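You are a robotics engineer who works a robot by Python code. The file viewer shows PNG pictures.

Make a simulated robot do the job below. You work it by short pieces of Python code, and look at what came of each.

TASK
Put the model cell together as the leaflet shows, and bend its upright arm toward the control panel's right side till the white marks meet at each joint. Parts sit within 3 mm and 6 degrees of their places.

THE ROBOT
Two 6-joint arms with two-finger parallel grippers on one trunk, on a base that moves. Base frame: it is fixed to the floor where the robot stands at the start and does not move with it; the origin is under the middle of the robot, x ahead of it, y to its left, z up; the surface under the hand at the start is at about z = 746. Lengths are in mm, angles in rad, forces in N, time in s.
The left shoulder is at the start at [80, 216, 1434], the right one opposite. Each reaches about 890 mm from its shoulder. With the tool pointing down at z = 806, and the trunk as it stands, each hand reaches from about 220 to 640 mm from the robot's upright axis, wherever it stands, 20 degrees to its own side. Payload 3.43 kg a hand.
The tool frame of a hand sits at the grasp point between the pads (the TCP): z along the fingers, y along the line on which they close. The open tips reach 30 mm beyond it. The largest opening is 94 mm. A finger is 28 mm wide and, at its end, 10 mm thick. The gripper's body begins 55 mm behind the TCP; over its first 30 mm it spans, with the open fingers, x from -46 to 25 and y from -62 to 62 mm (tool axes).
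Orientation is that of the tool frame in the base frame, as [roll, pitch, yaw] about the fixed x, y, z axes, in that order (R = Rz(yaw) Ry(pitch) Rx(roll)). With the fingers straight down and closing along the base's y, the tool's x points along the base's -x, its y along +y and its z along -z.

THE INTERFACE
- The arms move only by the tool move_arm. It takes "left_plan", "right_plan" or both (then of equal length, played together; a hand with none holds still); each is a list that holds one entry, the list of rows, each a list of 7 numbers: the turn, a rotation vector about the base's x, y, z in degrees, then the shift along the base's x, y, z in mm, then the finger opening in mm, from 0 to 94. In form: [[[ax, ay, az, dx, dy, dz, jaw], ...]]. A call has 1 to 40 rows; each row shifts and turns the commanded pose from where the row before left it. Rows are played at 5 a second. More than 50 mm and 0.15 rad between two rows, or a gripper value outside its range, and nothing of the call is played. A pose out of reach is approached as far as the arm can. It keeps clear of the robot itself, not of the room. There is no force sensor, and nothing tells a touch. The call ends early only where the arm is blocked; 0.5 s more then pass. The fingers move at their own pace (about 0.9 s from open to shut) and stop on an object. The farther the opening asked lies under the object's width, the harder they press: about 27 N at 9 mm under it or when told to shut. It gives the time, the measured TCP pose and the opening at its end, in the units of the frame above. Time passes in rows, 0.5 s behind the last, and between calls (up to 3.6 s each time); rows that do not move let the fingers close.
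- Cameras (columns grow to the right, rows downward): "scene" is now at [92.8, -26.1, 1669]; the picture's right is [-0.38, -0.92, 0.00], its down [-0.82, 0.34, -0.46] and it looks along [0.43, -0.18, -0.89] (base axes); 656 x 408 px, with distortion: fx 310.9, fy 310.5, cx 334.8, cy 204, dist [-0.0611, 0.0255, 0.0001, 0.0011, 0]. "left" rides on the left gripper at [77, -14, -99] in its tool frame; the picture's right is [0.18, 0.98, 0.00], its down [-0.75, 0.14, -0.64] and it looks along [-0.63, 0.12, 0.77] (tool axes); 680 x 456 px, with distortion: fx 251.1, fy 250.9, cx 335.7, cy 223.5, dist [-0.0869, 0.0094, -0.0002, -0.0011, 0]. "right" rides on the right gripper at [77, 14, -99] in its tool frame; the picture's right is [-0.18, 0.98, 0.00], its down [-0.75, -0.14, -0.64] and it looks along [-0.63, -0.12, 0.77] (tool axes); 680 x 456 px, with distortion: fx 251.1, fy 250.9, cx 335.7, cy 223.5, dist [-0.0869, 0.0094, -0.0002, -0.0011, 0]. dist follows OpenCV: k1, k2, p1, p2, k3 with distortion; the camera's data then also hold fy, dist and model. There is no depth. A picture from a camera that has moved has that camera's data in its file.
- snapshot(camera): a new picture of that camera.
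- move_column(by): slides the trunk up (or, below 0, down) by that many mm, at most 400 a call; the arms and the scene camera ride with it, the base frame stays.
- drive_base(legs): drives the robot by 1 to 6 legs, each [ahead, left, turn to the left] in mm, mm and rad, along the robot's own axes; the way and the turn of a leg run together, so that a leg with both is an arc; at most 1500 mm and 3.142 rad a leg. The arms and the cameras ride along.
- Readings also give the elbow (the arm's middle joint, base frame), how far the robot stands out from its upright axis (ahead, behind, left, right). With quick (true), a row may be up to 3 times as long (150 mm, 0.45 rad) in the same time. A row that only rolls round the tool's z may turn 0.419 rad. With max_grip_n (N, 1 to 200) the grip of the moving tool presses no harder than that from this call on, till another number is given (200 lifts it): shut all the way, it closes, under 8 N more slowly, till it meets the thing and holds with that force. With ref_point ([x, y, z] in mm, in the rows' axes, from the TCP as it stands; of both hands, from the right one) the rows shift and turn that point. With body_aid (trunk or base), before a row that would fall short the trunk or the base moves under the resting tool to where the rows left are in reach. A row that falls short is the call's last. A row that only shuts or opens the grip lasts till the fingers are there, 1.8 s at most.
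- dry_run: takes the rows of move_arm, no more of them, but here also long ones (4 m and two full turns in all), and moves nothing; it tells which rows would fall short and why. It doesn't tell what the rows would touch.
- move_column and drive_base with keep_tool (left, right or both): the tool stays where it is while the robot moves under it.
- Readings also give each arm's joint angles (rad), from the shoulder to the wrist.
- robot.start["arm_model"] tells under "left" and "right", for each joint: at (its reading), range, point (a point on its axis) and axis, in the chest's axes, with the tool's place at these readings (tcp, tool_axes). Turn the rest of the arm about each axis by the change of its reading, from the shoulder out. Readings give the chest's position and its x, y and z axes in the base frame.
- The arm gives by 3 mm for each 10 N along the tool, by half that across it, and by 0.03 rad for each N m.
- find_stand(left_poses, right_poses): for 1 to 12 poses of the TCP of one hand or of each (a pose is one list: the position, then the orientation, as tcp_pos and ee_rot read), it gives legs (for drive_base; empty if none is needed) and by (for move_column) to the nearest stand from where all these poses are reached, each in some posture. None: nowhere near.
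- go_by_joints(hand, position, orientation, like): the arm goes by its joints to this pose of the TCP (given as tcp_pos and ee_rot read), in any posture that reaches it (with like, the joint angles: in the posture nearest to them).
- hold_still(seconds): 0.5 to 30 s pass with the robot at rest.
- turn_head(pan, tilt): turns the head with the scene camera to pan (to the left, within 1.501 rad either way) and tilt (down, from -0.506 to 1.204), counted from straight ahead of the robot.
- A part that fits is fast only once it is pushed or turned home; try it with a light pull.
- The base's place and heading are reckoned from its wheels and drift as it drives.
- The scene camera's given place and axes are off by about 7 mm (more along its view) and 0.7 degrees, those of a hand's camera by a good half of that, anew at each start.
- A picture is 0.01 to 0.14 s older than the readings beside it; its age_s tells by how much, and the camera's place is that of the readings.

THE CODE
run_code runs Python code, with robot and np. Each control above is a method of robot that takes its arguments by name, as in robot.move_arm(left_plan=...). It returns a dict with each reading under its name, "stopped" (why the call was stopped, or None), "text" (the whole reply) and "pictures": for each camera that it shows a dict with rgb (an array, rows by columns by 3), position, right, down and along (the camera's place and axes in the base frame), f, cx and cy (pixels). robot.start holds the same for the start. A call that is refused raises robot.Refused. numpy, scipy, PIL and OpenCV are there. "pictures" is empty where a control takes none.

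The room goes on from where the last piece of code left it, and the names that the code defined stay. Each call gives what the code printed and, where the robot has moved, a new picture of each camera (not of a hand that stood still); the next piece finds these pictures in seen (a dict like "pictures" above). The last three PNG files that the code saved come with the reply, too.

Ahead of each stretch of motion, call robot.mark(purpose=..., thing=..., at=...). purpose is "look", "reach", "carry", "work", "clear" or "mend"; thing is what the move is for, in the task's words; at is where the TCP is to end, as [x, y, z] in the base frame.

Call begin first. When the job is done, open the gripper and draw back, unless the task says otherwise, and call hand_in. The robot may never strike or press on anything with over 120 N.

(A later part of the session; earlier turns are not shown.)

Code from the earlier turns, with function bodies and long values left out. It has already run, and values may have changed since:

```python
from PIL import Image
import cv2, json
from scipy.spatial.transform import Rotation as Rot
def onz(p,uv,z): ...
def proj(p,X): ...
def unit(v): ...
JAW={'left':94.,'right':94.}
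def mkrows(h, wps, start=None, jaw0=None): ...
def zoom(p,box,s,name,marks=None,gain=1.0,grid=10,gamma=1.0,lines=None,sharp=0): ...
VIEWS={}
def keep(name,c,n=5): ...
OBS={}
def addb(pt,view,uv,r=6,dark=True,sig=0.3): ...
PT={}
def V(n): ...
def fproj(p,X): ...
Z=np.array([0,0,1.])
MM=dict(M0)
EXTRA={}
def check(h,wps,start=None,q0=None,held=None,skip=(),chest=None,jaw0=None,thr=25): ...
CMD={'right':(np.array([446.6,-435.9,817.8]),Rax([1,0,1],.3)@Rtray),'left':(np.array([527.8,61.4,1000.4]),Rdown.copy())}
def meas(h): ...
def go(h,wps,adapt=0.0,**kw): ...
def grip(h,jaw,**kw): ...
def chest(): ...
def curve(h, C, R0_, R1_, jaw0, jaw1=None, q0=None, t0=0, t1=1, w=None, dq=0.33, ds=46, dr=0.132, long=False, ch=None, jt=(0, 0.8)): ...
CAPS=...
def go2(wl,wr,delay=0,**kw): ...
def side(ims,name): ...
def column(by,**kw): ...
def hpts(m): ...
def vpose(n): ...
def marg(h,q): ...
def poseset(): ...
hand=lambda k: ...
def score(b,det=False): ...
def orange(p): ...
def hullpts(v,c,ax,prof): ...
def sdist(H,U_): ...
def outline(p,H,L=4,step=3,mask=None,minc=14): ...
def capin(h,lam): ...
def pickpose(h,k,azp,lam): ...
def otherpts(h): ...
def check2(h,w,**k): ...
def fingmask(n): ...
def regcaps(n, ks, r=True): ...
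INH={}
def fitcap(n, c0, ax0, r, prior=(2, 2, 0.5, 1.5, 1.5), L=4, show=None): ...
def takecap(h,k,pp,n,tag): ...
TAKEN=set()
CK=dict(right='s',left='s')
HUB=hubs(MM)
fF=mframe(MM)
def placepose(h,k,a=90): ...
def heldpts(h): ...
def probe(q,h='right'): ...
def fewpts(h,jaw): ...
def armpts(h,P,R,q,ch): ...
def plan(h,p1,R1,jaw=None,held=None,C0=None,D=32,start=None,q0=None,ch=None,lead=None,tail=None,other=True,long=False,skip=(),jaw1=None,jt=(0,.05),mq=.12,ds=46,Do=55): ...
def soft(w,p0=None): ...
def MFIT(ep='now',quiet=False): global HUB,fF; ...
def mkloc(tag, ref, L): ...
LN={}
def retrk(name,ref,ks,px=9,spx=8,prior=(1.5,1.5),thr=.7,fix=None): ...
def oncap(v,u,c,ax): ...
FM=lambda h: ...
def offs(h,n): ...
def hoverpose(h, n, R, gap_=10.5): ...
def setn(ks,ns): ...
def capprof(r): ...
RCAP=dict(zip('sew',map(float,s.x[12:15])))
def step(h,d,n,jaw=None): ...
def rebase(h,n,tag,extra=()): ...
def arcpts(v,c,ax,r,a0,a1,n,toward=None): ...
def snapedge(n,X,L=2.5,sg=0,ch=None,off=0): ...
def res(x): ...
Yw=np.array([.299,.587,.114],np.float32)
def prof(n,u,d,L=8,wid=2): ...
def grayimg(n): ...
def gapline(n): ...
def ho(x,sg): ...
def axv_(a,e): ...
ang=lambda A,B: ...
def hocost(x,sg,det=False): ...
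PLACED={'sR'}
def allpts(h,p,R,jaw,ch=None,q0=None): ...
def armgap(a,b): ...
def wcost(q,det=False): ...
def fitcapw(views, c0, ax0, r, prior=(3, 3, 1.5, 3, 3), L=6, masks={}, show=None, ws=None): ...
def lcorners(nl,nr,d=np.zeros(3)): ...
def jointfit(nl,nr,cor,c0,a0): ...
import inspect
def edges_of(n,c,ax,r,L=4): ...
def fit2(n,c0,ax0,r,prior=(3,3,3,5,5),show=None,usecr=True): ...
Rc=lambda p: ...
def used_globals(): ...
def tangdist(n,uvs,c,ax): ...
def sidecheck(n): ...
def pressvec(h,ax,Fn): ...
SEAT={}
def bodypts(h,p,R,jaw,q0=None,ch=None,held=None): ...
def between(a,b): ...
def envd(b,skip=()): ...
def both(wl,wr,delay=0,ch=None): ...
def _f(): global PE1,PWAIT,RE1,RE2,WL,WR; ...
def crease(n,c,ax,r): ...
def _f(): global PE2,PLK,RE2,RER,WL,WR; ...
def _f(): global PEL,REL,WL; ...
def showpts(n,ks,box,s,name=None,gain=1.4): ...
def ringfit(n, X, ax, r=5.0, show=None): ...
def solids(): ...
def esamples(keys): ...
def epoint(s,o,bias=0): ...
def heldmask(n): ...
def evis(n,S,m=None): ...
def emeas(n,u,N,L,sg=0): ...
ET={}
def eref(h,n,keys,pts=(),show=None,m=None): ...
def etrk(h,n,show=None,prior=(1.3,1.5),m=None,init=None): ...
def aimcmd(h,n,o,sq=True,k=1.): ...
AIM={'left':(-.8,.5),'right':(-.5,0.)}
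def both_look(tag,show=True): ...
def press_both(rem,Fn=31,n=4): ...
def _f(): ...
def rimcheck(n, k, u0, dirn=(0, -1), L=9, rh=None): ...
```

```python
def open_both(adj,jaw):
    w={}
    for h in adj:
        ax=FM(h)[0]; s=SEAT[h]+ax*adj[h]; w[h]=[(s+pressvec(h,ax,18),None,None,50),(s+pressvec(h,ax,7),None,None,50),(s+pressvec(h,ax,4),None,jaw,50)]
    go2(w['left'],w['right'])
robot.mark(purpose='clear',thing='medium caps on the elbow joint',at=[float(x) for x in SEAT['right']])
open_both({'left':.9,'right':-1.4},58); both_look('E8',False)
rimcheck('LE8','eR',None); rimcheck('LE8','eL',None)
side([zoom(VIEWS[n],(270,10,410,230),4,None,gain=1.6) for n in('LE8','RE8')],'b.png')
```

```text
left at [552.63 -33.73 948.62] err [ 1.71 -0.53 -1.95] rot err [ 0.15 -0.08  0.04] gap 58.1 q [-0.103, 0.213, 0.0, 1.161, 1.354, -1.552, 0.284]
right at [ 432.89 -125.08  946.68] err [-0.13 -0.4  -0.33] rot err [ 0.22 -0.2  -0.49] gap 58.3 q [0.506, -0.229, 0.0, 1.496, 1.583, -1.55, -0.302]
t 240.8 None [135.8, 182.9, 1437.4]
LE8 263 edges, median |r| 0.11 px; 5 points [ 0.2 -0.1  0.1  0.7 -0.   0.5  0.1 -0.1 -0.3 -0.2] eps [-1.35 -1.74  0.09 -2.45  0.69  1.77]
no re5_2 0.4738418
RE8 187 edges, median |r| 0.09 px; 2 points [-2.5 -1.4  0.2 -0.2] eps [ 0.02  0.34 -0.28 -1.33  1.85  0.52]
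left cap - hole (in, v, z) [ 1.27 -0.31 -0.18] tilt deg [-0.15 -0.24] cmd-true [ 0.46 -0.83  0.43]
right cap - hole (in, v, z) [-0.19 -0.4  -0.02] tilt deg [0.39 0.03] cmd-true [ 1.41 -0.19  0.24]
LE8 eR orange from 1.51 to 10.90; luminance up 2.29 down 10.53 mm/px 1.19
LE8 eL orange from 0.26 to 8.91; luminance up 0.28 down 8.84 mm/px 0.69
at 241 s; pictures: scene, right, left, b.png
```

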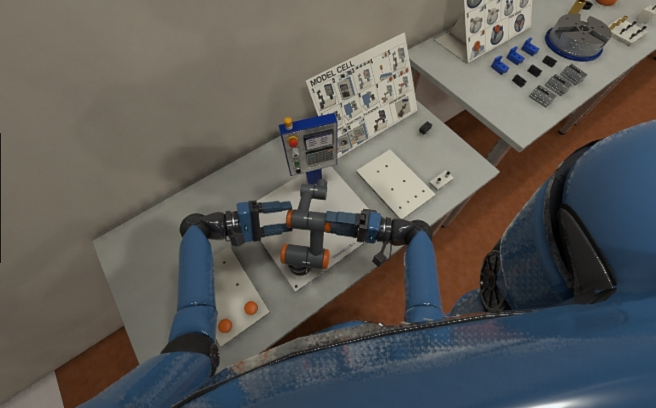

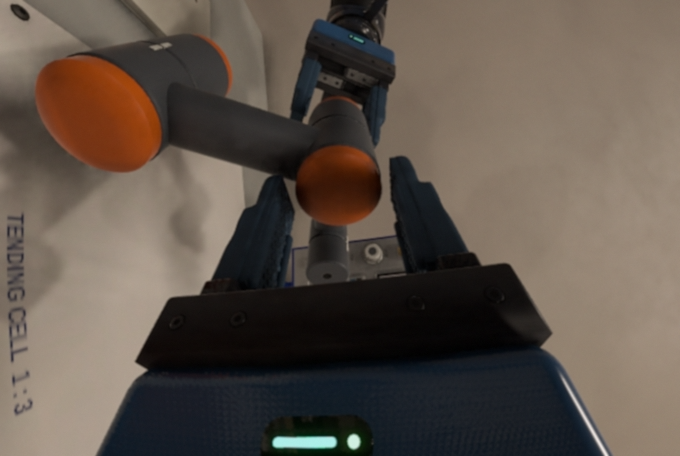

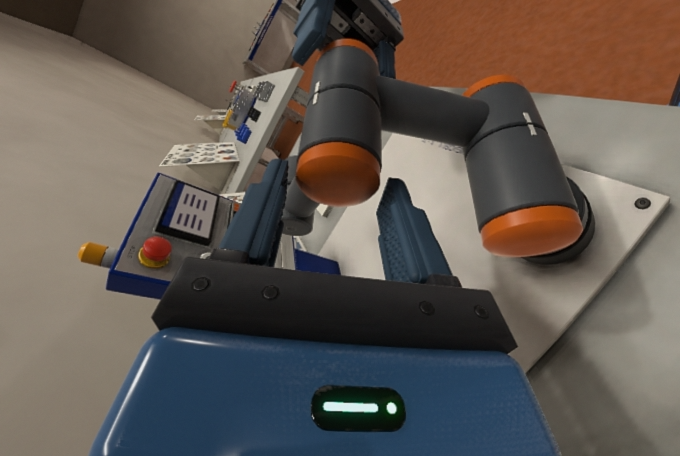

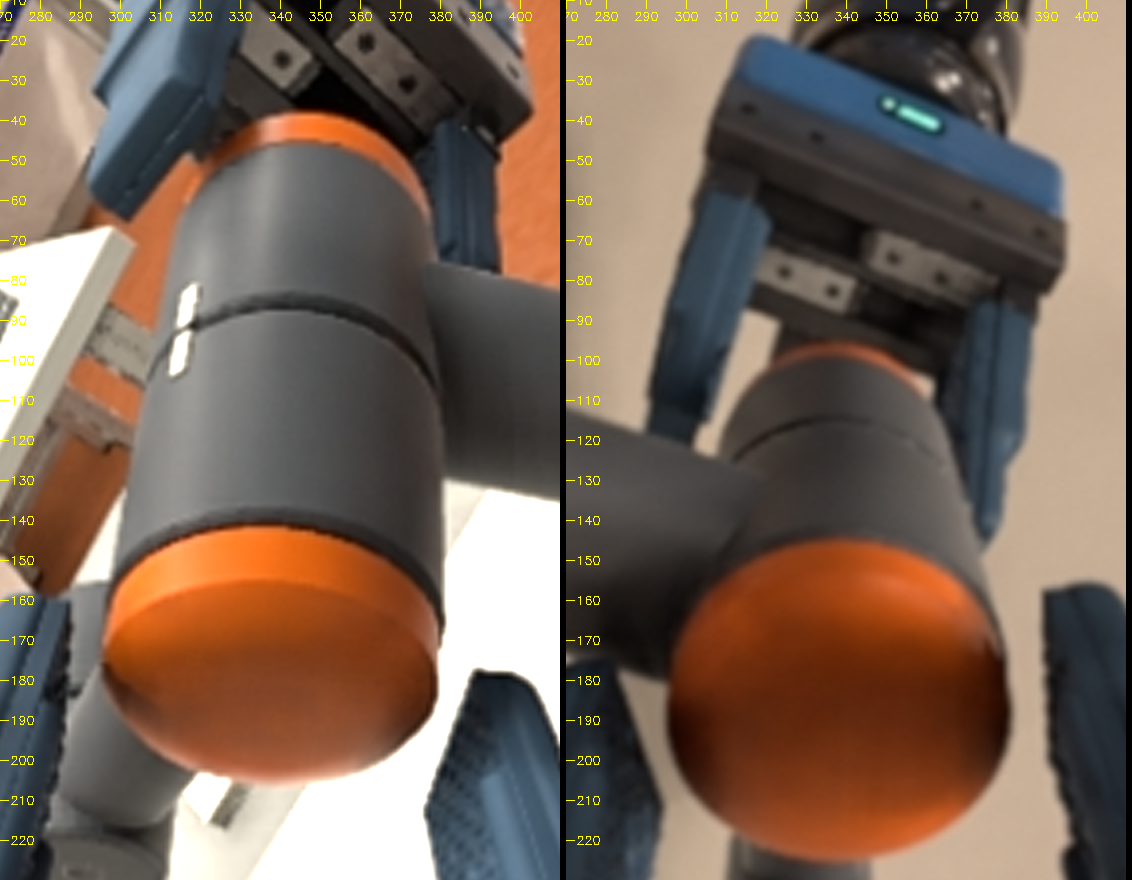

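```python
PLACED.update({'eL','eR'}); CK['left']=CK['right']=None
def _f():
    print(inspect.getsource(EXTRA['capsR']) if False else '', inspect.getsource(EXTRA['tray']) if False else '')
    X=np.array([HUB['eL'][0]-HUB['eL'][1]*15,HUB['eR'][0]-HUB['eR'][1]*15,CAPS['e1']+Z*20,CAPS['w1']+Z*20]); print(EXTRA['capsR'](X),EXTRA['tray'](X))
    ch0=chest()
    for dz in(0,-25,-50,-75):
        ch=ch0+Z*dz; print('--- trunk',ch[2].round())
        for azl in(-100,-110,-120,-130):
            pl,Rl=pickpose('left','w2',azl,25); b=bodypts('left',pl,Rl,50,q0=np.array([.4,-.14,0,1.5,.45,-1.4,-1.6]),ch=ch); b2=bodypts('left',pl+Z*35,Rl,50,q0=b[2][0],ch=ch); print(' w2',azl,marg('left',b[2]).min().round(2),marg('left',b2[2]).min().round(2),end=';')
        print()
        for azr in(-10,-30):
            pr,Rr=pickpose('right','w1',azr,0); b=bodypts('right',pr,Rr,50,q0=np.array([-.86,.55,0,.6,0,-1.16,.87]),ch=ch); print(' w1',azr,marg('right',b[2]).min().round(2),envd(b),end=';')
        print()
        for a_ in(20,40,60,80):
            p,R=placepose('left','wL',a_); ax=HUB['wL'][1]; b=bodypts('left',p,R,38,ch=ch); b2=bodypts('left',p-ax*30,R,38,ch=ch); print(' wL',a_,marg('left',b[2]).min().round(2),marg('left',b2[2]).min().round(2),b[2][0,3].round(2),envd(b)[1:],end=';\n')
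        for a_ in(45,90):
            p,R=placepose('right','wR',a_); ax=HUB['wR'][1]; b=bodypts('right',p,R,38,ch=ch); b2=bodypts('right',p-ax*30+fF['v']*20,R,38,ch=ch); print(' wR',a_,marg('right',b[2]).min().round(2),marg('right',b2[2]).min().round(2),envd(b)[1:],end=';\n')
_f()
```

```text
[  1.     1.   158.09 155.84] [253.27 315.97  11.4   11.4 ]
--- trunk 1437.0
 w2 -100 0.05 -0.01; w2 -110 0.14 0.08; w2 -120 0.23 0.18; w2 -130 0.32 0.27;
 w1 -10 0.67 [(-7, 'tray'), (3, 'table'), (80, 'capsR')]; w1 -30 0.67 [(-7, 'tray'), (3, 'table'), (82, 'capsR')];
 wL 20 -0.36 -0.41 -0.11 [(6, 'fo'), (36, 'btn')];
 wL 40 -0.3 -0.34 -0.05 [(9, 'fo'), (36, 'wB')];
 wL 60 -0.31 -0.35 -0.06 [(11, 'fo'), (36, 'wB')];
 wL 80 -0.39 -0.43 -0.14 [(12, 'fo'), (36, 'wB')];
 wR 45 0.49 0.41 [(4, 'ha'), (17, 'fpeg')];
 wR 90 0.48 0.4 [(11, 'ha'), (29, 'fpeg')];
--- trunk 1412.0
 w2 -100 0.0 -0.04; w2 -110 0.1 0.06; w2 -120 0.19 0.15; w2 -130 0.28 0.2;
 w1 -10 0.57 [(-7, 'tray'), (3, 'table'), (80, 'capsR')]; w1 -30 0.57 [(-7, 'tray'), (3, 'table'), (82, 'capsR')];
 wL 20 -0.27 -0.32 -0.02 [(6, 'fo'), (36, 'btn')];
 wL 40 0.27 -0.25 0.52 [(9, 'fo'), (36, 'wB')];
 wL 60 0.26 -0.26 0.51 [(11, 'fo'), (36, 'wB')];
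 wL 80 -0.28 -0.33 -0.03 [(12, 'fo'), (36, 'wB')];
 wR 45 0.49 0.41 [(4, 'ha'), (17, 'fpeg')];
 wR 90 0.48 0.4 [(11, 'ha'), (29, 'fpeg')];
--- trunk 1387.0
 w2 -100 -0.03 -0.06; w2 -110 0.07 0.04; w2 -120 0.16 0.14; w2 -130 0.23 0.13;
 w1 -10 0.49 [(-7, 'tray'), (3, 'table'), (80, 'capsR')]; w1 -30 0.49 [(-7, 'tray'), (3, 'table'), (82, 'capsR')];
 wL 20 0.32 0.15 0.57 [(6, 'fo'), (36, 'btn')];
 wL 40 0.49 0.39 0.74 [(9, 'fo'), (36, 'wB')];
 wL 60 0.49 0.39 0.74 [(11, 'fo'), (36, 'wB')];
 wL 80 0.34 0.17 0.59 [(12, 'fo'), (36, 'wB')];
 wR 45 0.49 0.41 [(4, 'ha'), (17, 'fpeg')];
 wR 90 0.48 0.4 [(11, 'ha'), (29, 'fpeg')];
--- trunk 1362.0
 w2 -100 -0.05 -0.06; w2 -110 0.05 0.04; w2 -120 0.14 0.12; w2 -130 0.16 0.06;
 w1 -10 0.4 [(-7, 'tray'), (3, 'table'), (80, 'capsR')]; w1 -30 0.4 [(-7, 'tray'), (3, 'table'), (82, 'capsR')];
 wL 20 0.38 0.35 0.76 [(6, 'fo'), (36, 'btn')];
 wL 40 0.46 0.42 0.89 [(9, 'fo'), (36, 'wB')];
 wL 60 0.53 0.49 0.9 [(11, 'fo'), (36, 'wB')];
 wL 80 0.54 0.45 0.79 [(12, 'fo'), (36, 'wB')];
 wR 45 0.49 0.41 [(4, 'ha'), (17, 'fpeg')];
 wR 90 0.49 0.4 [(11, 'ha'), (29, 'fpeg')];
at 241 s; pictures: none, as the robot has not moved
```

```python
def _f():
    ch=chest()-Z*50; pr,Rr=pickpose('right','w1',-25,0); q0=np.array([-.86,.55,0,.6,0,-1.16,.87]); B=[bodypts('right',pr+Z*z,Rr,50,q0=q0,ch=ch) for z in(0,50,110)]
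    out=[]
    for azl in(-115,-125,-135):
        pl,Rl=pickpose('left','w2',azl,25)
        for dx in(-20,20,60,100):
            for dy in(30,60,90):
                for dz in(50,80):
                    w=pl+[dx,dy,dz]; b=bodypts('left',w,Rl,50,q0=np.array([.4,-.14,0,1.5,.45,-1.4,-2]),ch=ch); out.append((azl,dx,dy,dz,round(float(marg('left',b[2]).min()),2),round(min(between(b,x) for x in B))))
    print([o for o in out if o[4]>.12 and o[5]>60])
_f()
```

```text
[]
at 241 s; pictures: none, as the robot has not moved
```

```python
def _f():
    for dzc in(0,-50):
        ch=chest()+Z*dzc; pr,Rr=pickpose('right','w1',-25,0); q0=np.array([-.86,.55,0,.6,0,-1.16,.87]); B=[bodypts('right',pr+Z*z,Rr,50,q0=q0,ch=ch) for z in(0,50,110)]
        out=[]
        for azl in(-90,-105,-120):
            pl,Rl=pickpose('left','w2',azl,25)
            for dx in(0,40,80,120):
                for dy in(0,30,60):
                    for dz in(50,90):
                        w=pl+[dx,dy,dz]; b=bodypts('left',w,Rl,50,q0=np.array([.4,-.14,0,1.5,.45,-1.4,-2]),ch=ch); out.append((azl,dx,dy,dz,round(float(marg('left',b[2]).min()),2),round(min(between(b,x) for x in B))))
        print(dzc,[o for o in out if o[4]>.1 and o[5]>50])
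        # left simply drawn back from the elbow
        for back in(60,120):
            b=bodypts('left',CMD['left'][0]+fF['l']*back,CMD['left'][1],58,ch=ch); print(back,marg('left',b[2]).min(),[round(between(b,x)) for x in B])
_f()
```

```text
0 [(-90, 80, 30, 50, 0.25, 55), (-90, 80, 60, 50, 0.18, 78), (-90, 80, 60, 90, 0.16, 77), (-90, 120, 0, 50, 0.47, 54), (-90, 120, 0, 90, 0.35, 53), (-90, 120, 30, 50, 0.43, 64), (-90, 120, 30, 90, 0.31, 69), (-90, 120, 60, 50, 0.39, 70), (-90, 120, 60, 90, 0.28, 74), (-105, 80, 30, 50, 0.32, 62), (-105, 80, 30, 90, 0.21, 57), (-105, 80, 60, 50, 0.29, 73), (-105, 80, 60, 90, 0.17, 77), (-105, 120, 0, 50, 0.37, 53), (-105, 120, 0, 90, 0.25, 57), (-105, 120, 30, 50, 0.33, 60), (-105, 120, 30, 90, 0.22, 64), (-105, 120, 60, 50, 0.3, 68), (-105, 120, 60, 90, 0.18, 71), (-120, 40, 60, 50, 0.2, 73), (-120, 80, 30, 50, 0.24, 61), (-120, 80, 30, 90, 0.12, 64), (-120, 80, 60, 50, 0.21, 67), (-120, 120, 0, 90, 0.16, 53), (-120, 120, 30, 50, 0.25, 58), (-120, 120, 30, 90, 0.13, 61), (-120, 120, 60, 50, 0.23, 67), (-120, 120, 60, 90, 0.11, 70)]
60 0.3414604048946315 [14, -9, -12]
120 0.2585205253085092 [48, 18, 3]
-50 [(-90, 80, 30, 50, 0.23, 55), (-90, 80, 60, 50, 0.16, 71), (-90, 80, 60, 90, 0.13, 71), (-90, 120, 30, 50, 0.29, 54), (-90, 120, 30, 90, 0.17, 55), (-90, 120, 60, 50, 0.25, 59), (-90, 120, 60, 90, 0.14, 60), (-105, 80, 30, 50, 0.18, 59), (-105, 80, 60, 50, 0.14, 63), (-105, 120, 60, 50, 0.15, 56)]
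60 0.299701742865756 [-5, -11, -24]
120 0.20603516594026794 [18, 3, -3]
at 241 s; pictures: none, as the robot has not moved
```

```python
def _f():
    global WL,WR,PWAIT,RW2,PW1,RW1,PW2
    PW2,RW2=pickpose('left','w2',-120,25); PWAIT=PW2+[48,60,50]; axl=FM('left')[0]; axr=FM('right')[0]
    WL=soft(plan('left',PWAIT,RW2,jaw=58,jaw1=51,lead=-axl,C0=[CMD['left'][0]-axl*70,[640,160,930],[590,300,880]],other=False,jt=(.4,.9)))
    check('left',WL)
    PW1,RW1=pickpose('right','w1',-25,0)
    WR=soft(plan('right',PW1+Z*42,RW1,jaw=58,jaw1=51,lead=-axr,tail=-Z,C0=[CMD['right'][0]-axr*90+Z*20,[400,40,1050],PW1+Z*170],other=(PWAIT,RW2),jt=(.4,.9)))
    check('right',WR)
    for dl in(0,-3,-6): both(WL,WR,dl)
_f()
```

```text
plan: length 452 top z 951 margin 0.12 near [(5, 'eB', 0), (6, 'capsR', 0), (21, 'fo', 0), (42, 'eA', 0), (45, 'tray', 25)]
curve 18 rows, bow [-0.11 -0.3   0.02] pen 0.00
19 rows; max dq/row 0.21; limit margin 0.12; q end [ 0.6  -0.14  0.    1.67  0.34 -1.81 -2.23] 
  near: [((6.4, 0), ('finger', 'capsR')), ((18.1, 0), ('finger', 'eB'))]
plan: length 427 top z 961 margin 0.11 near [(3, 'eA', 0), (4, 'capsR', 0), (5, 'up', 0), (35, 'tray', 25), (41, 'sB', 13)]
curve 15 rows, bow [-0.02 -0.13  0.39] pen 0.00
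16 rows; max dq/row 0.26; limit margin 0.11; q end [-0.97  0.23  0.    1.26  0.   -1.49  0.98] 
  near: [((4.6, 0), ('finger', 'capsR')), ((14.6, 0), ('finger', 'eA')), ((19.7, 0), ('finger', 'up'))]
rows 19 between hands [86, 148, 170, 185, 195, 198, 196, 189, 178, 165, 151, 137, 118, 92, 65, 42, 48, 68, 77, 81]
rows 19 between hands [86, 122, 136, 150, 192, 216, 232, 241, 243, 237, 225, 204, 177, 147, 117, 90, 75, 80, 82, 81]
rows 22 between hands [86, 122, 136, 150, 166, 181, 198, 242, 268, 281, 287, 284, 273, 253, 225, 194, 167, 150, 133, 114, 94, 87, 81]
at 241 s; pictures: none, as the robot has not moved
```

```python
robot.mark(purpose='reach',thing='small caps on the tray',at=[float(x) for x in PW1])
go2(WL,WR,delay=-3)
keep('RW1','right',5); keep('LW1','left',4); keep('SW1','scene',5)
regcaps('RW1',['w1','w2']); print(vpose('RW1')[0],CMD['right'][0],PW1)
```

```text
left at [554.59 323.77 836.  ] err [ 1.7  -0.02 -1.71] rot err [-0.31  0.2   0.12] gap 51.4 q [0.6, -0.131, 0.0, 1.653, 0.344, -1.803, -2.234]
right at [487.64 176.43 827.79] err [-1.16 -1.63  1.09] rot err [-0.15 -0.3   0.19] gap 51.3 q [-0.972, 0.223, 0.0, 1.274, -0.005, -1.494, 0.979]
t 245.2 None [135.8, 183.2, 1437.4]
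{'w1': 58, 'w2': 67} rms px 0.27 eps [ 1.65  1.69  1.43 -0.41  0.22 -0.06]
[489.24 176.63 828.31] [488.8  178.05 826.7 ] [488.8  178.05 784.7 ]
at 245 s; pictures: scene, right, left
```

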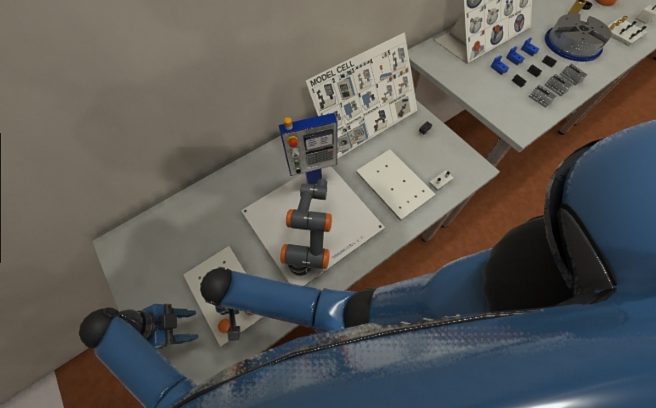

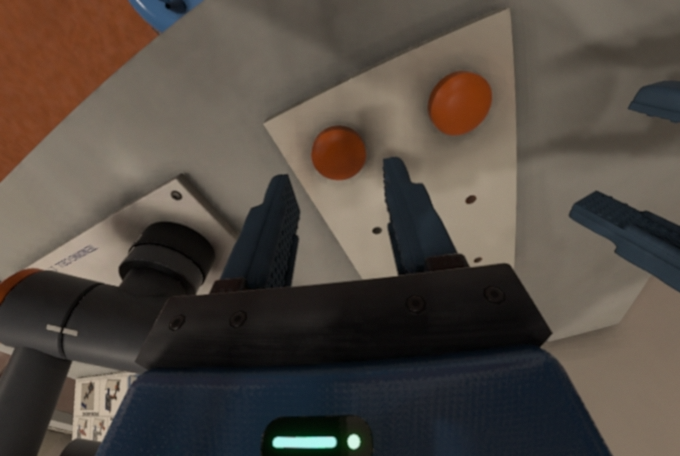

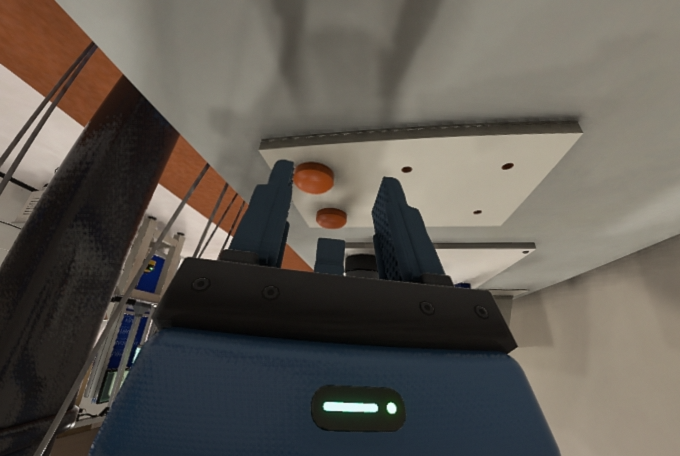

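```python
def _f():
    global C0W1
    C0W1=takecap('right','w1',PW1,'RW1','RW2')
    if abs(C0W1[0][0])<1.8 and abs(C0W1[0][1]-.9)<1.6 and 29.5<C0W1[0][2]<32.8:
        grip('right',24); keep('RW2b','right',5); sh=[]
        c,a=fitcap('RW2a',*C0W1,RCAP['w'],prior=(2,2,.3,.3,.3)); c2,a2=fitcap('RW2b',c,a,RCAP['w'],prior=(2,2,.5,.5,.5),show=sh); fit2('RW2b',c2,a2,RCAP['w'],(3,3,.3,.01,.01),show=sh); side(sh,'a.png')
        INH['right']=(c2,a2); CK['right']='w'; TAKEN.add('w1')
_f()
```

```text
right at [487.96 177.3  784.74] err [-0.49 -1.89  1.32] rot err [-0.11 -0.41  0.18] gap 51.3 q [-0.974, 0.262, 0.0, 1.082, -0.005, -1.339, 0.983] t 246.3 chest z 1437.5
{'w1': 50, 'w2': 84} rms px 0.43 eps [ 0.61 -0.19 -0.28 -0.15  0.34 -0.1 ]
cap in tool before closing [-0.47  1.06 31.69] [ 0.01 -0.    1.  ] true-target [-0.73  0.1   0.39]
gap 35.5 t 247.0 None
RW2a 76 pts rms px 0.38 shift [-0.27 -0.32  0.43  0.06 -0.  ] cap at [-0.73  0.74 32.13]
RW2b 58 pts rms px 0.17 shift [ 0.36  0.53  0.15  0.06 -0.06] cap at [-0.36  1.27 32.28]
RW2b 44 4 rms px 0.80 shift [-0.03  0.12  0.02 -0.   -0.  ] cap at [-0.39  1.38 32.31]
at 247 s; pictures: scene, right, a.png
```

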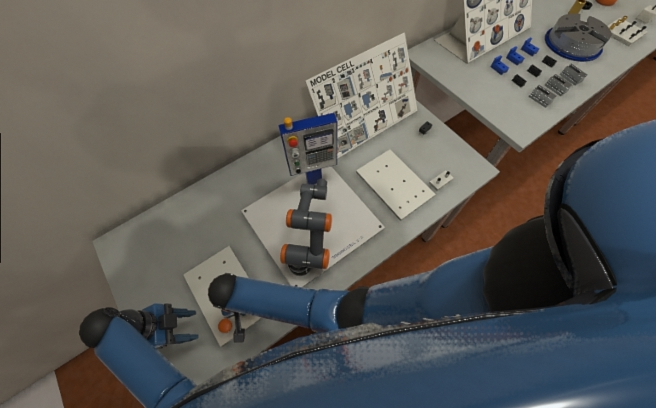

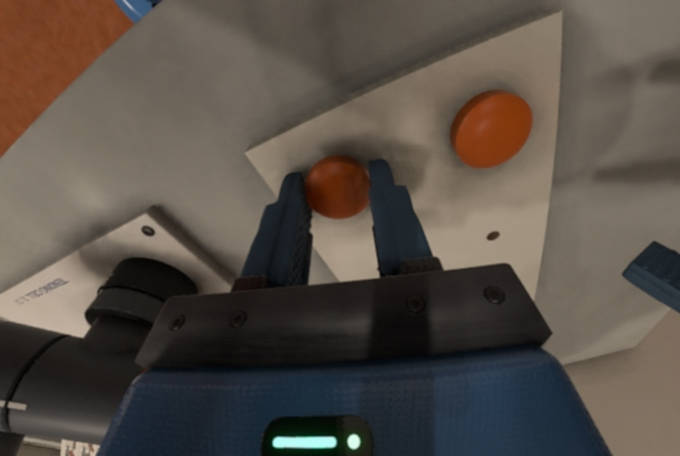

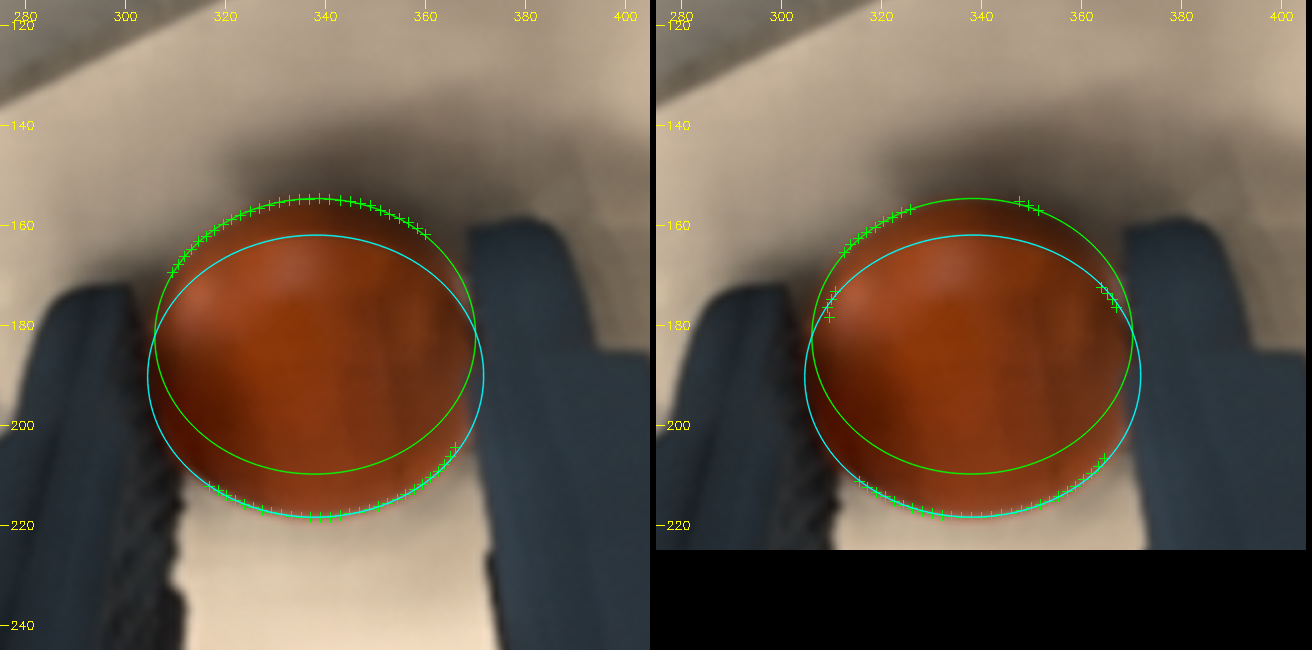

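```python
def _f():
    global WL,WR,PWR,RWR,PLK
    INH['right']=(np.array([-.3,1.28,32.1]),INH['right'][1])
    PWR,RWR=placepose('right','wR',90); ax=HUB['wR'][1]; PLK=PWR-28*ax+14*fF['v']+Z*50
    p0=CMD['right'][0]; up=p0+Z*14
    w=plan('right',PLK,RWR,held=heldpts('right'),start=(up,CMD['right'][1]),lead=Z,C0=[up+Z*170,[400,-40,1050],PLK-ax*110-fF['v']*50+Z*20])
    WR=[(p0+Z*5,CMD['right'][1],None,50),(up,CMD['right'][1],None,50)]+soft(w)
    check2('right',WR,held=heldpts('right'))
    pl=CMD['left'][0]; tg=PW2+Z*22-RW2[:,2]*12
    WL=soft(curve('left',[pl,pl+(tg-pl)*.5+Z*4,tg+(Z*22-RW2[:,2]*14)*.3,tg],CMD['left'][1],RW2,JAW['left'],51,w=np.zeros(3),ds=30)); check2('left',WL)
    both(WL,WR,10)
_f()
```

```text
plan: length 568 top z 1039 margin 0.12 near [(3, 'tray', 0), (13, 'table', 0), (31, 'wB', 25), (33, 'capsR', 17), (36, 'eA', 15)]
curve 15 rows, bow [0.07 0.06 0.13] pen 0.00
18 rows; max dq/row 0.25; limit margin 0.12; q end [ 0.55  0.07 -0.    1.27  1.57 -1.6  -0.23] 
  near: [((-9.3, 0), ('held', 'tray')), ((-6.1, 0), ('finger', 'tray')), ((-5.2, 0), ('held', 'table')), ((3.9, 0), ('finger', 'table'))]
  margin 0.12 joint 5 row 11
curve 3 rows, bow [0. 0. 0.] pen 0.00
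4 rows; max dq/row 0.07; limit margin 0.22; q end [ 0.41 -0.26  0.    1.72  0.38 -1.68 -2.08] 
  near: [((19.8, 3), ('body', 'other')), ((22.9, 3), ('finger', 'other'))]
  margin 0.18 joint 2 row 3
rows 18 between hands [75, 77, 80, 104, 133, 153, 180, 210, 244, 282, 290, 274, 266, 266, 272, 282, 298, 313, 320]
at 247 s; pictures: none, as the robot has not moved
```

```python
robot.mark(purpose='carry',thing='small cap for the right end of the wrist joint',at=[float(x) for x in PWR])
go2(WL,WR,delay=11)
keep('RW3','right',6); keep('LW2','left',4); keep('SW2','scene',5)
def regw2(n):
    # pose from the last cap and the tray's empty holes
    regcaps(n,['w2']); print(vpose(n)[0],CMD['left'][0],PW2)
regw2('LW2')
```

```text
left at [508.83 268.39 819.05] err [ 1.4   0.2  -1.54] rot err [-0.26  0.29  0.17] gap 51.4 q [0.415, -0.257, 0.0, 1.712, 0.384, -1.676, -2.082]
right at [ 486.97 -227.19  971.43] err [-0.61  0.25  1.08] rot err [-0.16 -0.26 -0.23] gap 35.5 q [0.555, 0.066, 0.0, 1.278, 1.569, -1.599, -0.23]
t 251.2 None [136.3, 183.2, 1438.1]
{'w2': 57} rms px 0.17 eps [ 0.67  0.28 -0.83 -0.1   0.17  0.09]
[510.09 269.79 819.13] [507.43 268.19 820.58] [504.9  263.79 787.71]
at 251 s; pictures: scene, right, left
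```

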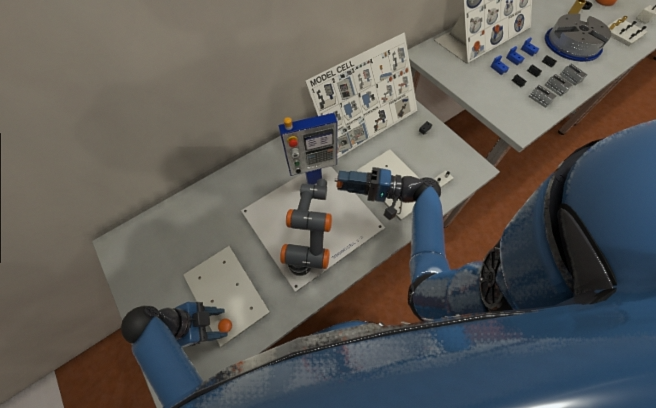

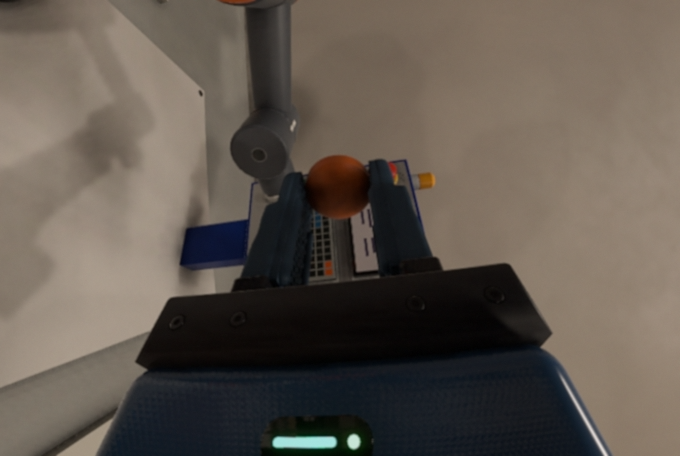

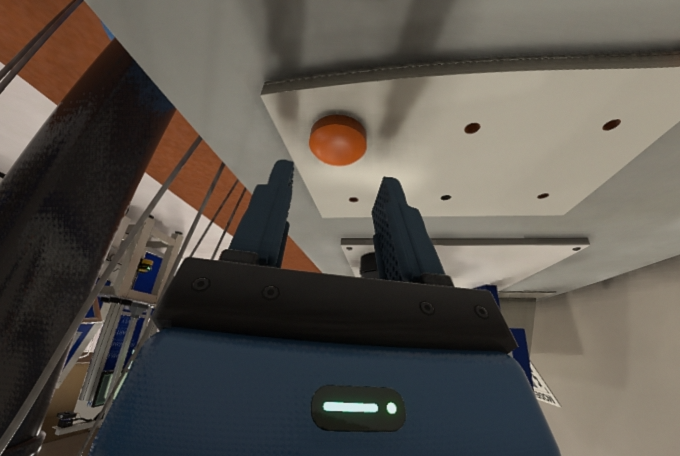

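```python
def _f():
    global C0W2
    robot.mark(purpose='reach',thing='last small cap on the tray',at=[float(x) for x in PW2])
    C0W2=takecap('left','w2',PW2,'LW2','LW3'); print(capin('left',25))
    if np.abs(C0W2[0]-capin('left',25)[0]).max()<1.9:
        grip('left',24); keep('LW3b','left',5); sh=[]
        c,a=fitcap('LW3a',*C0W2,RCAP['w'],prior=(2,2,.3,.3,.3)); c2,a2=fitcap('LW3b',c,a,RCAP['w'],prior=(2,2,.5,.5,.5),show=sh); fit2('LW3b',c2,a2,RCAP['w'],(3,3,.3,.01,.01),show=sh); side(sh,'a.png')
        INH['left']=(c2,a2); CK['left']='w'; TAKEN.add('w2')
_f()
```

```text
left at [504.83 261.59 787.55] err [ 2.07 -0.91 -1.32] rot err [-0.34  0.28  0.14] gap 51.4 q [0.391, -0.243, 0.0, 1.597, 0.387, -1.573, -2.098] t 252.2 chest z 1438.1
{'w2': 63} rms px 0.15 eps [ 0.27 -0.34 -2.26  0.09  0.1   0.06]
cap in tool before closing [11.89 -0.36 32.77] [0.43 0.   0.9 ] true-target [0.69 0.03 0.39]
(array([11.79,  0.2 , 32.36]), array([0.42, 0.  , 0.91]))
gap 36.1 t 252.9 None
LW3a 93 pts rms px 0.15 shift [-0.08 -0.01  0.06  0.02 -0.06] cap at [11.85 -0.37 32.86]
LW3b 62 pts rms px 0.14 shift [-0.38  0.84 -0.55 -0.18 -0.03] cap at [11.27  0.47 32.53]
LW3b 60 0 rms px 1.52 shift [ 0.32 -0.01 -0.23 -0.   -0.  ] cap at [11.46  0.46 32.18]
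at 253 s; pictures: scene, left, a.png
```

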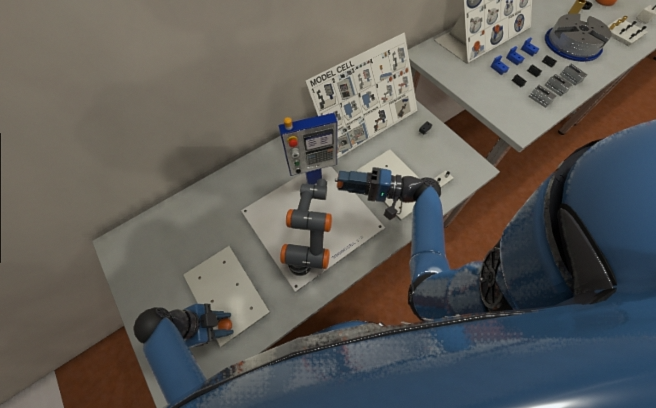

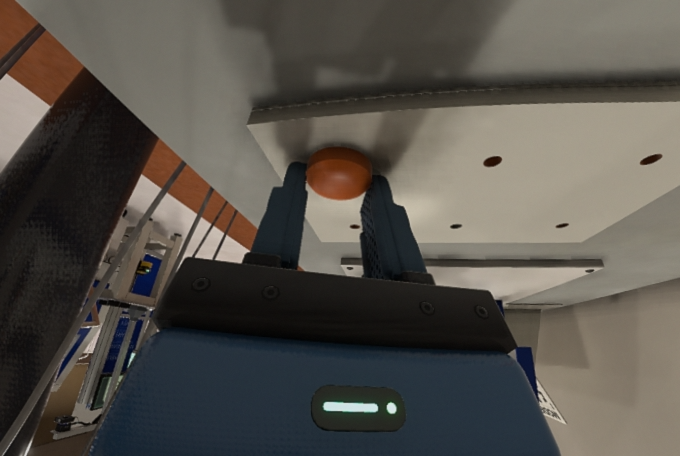

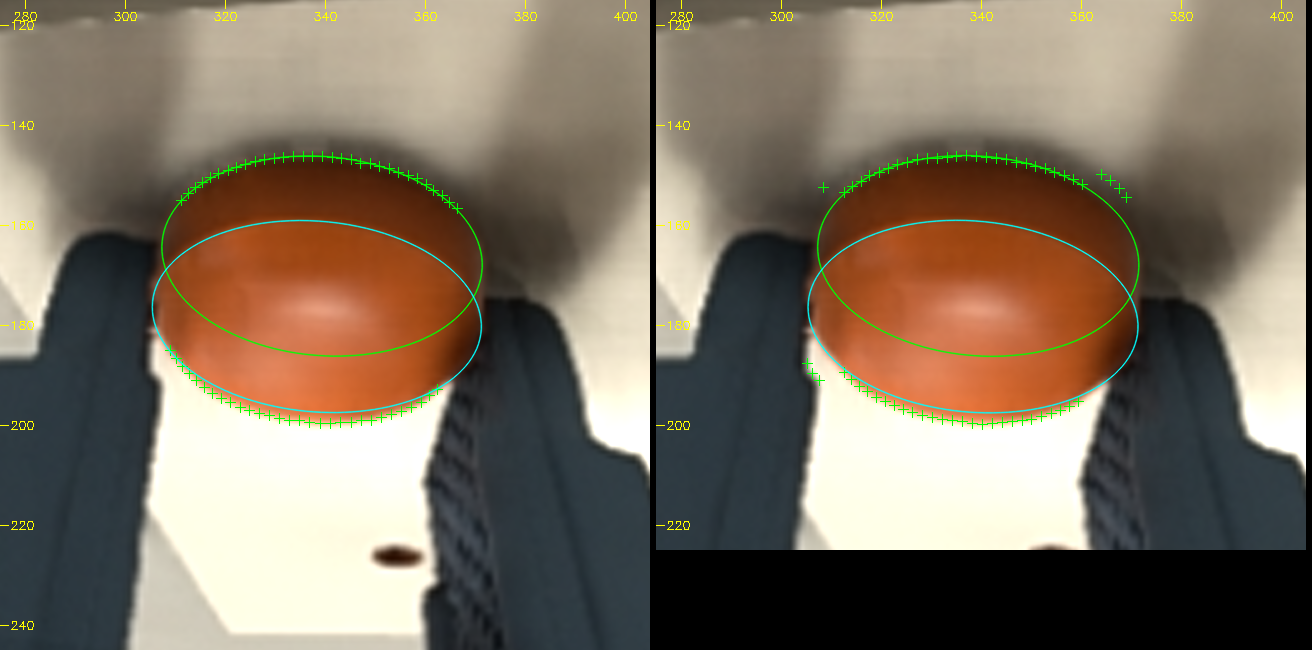

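```python
def _f():
    global WL,RWL,PWL
    INH['left']=(np.array([11.3,.47,32.5]),INH['left'][1])
    ax=HUB['wL'][1]; PWL,RWL=placepose('left','wL',55); pl=PWL-26*ax+Z*50
    p0=CMD['left'][0]; up=p0+Z*14
    w=plan('left',pl,RWL,held=heldpts('left'),start=(up,CMD['left'][1]),lead=Z,C0=[up+Z*60,[660,160,930],pl-ax*90])
    WL=[(p0+Z*5,CMD['left'][1],None,50),(up,CMD['left'][1],None,50)]+soft(w)
    check2('left',WL,held=heldpts('left'))
    for z in(50,25,0):
        for h,p,R in(('left',pl-Z*(50-z),RWL),('right',PLK-Z*(50-z),RWR)):
            b=bodypts(h,p,R,36,ch=chest()-Z*(50-z),q0=np.array([-.2,.4,0,.7,1.4,-1.5,.3]) if h=='left' else None); print(z,h,marg(h,b[2]).min().round(2),envd(b))
    t=robot.dry_run(left_plan=[mkrows('left',WL,start=CMD['left'])])['text']; print(t[:300])
_f()
```

```text
plan: length 428 top z 974 margin 0.12 near [(7, 'tray', 0), (17, 'table', 0), (28, 'wA', 25), (34, 'capsR', 22), (39, 'fo', 25)]
curve 17 rows, bow [-0.05 -0.03  0.03] pen 0.00
20 rows; max dq/row 0.16; limit margin 0.12; q end [-0.14  0.59 -0.    0.66  1.33 -1.5   0.26] 
  near: [((-10.1, 0), ('held', 'tray')), ((-3.7, 0), ('finger', 'tray')), ((-1.9, 0), ('held', 'table')), ((6.3, 0), ('finger', 'table'))]
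  margin 0.12 joint 5 row 8
50 left 0.41 [(31, 'wA'), (37, 'fo'), (39, 'btn')]
50 right 0.4 [(30, 'wB'), (36, 'ha'), (47, 'fpeg')]
25 left 0.41 [(27, 'wA'), (31, 'fo'), (39, 'btn')]
25 right 0.4 [(30, 'wB'), (31, 'ha'), (43, 'fpeg')]
0 left 0.41 [(27, 'wA'), (33, 'fo'), (39, 'btn')]
0 right 0.4 [(30, 'wB'), (34, 'ha'), (45, 'fpeg')]
every row is in reach
at 253 s; pictures: scene
```

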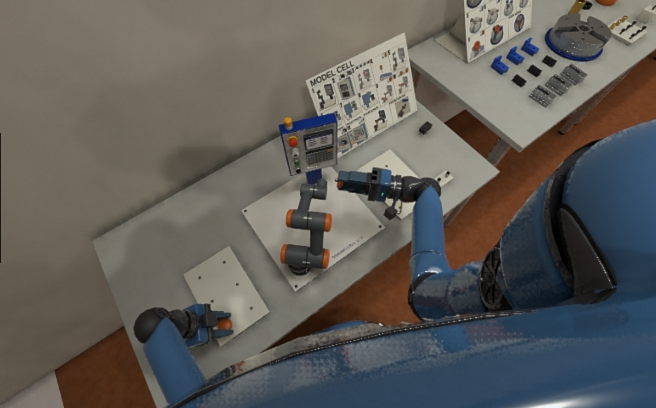

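```python
robot.mark(purpose='carry',thing='small cap for the left end of the wrist joint',at=[float(x) for x in PWL])
go('left',WL); keep('LW4','left',5); keep('RW4','right',5)
def _f():
    pm=meas('left')[0]
    if np.linalg.norm(pm-CMD['left'][0])<5:
        column(-50); keep('LW5','left',6); keep('RW5','right',6); keep('SW5','scene',5)
_f()
KS=[k for k in PT if k[:2] in('mk','ms') or k in('pFL','pFR','pNL','pNR','wtop')]
def _f():
    H=hpts(MM)
    Image.fromarray(np.vstack([showpts(n,KS+[H['gW']],(0,0,680,280),2) for n in('LW4','LW5')])).save('a.png')
    Image.fromarray(np.vstack([showpts(n,KS+[H['hW']],(0,0,680,280),2) for n in('RW4','RW5')])).save('b.png')
_f()
```

```text
left at [ 633.83 -102.48  973.64] err [ 1.12 -1.22 -0.6 ] rot err [0.07 0.18 0.08] gap 36.1 q [-0.14, 0.607, 0.0, 0.634, 1.335, -1.494, 0.246] t 257.4 chest z 1438.1
right at [ 487.18 -227.6   921.75] err [-0.4  -0.16  1.4 ] [-0.11 -0.29 -0.25]
left at [ 633.65 -100.04  924.3 ] err [0.94 1.23 0.07] [0.   0.12 0.03]
chest [ 135.4  185.3 1389.5] None 258.6
at 259 s; pictures: scene, right, left, a.png, b.png
```

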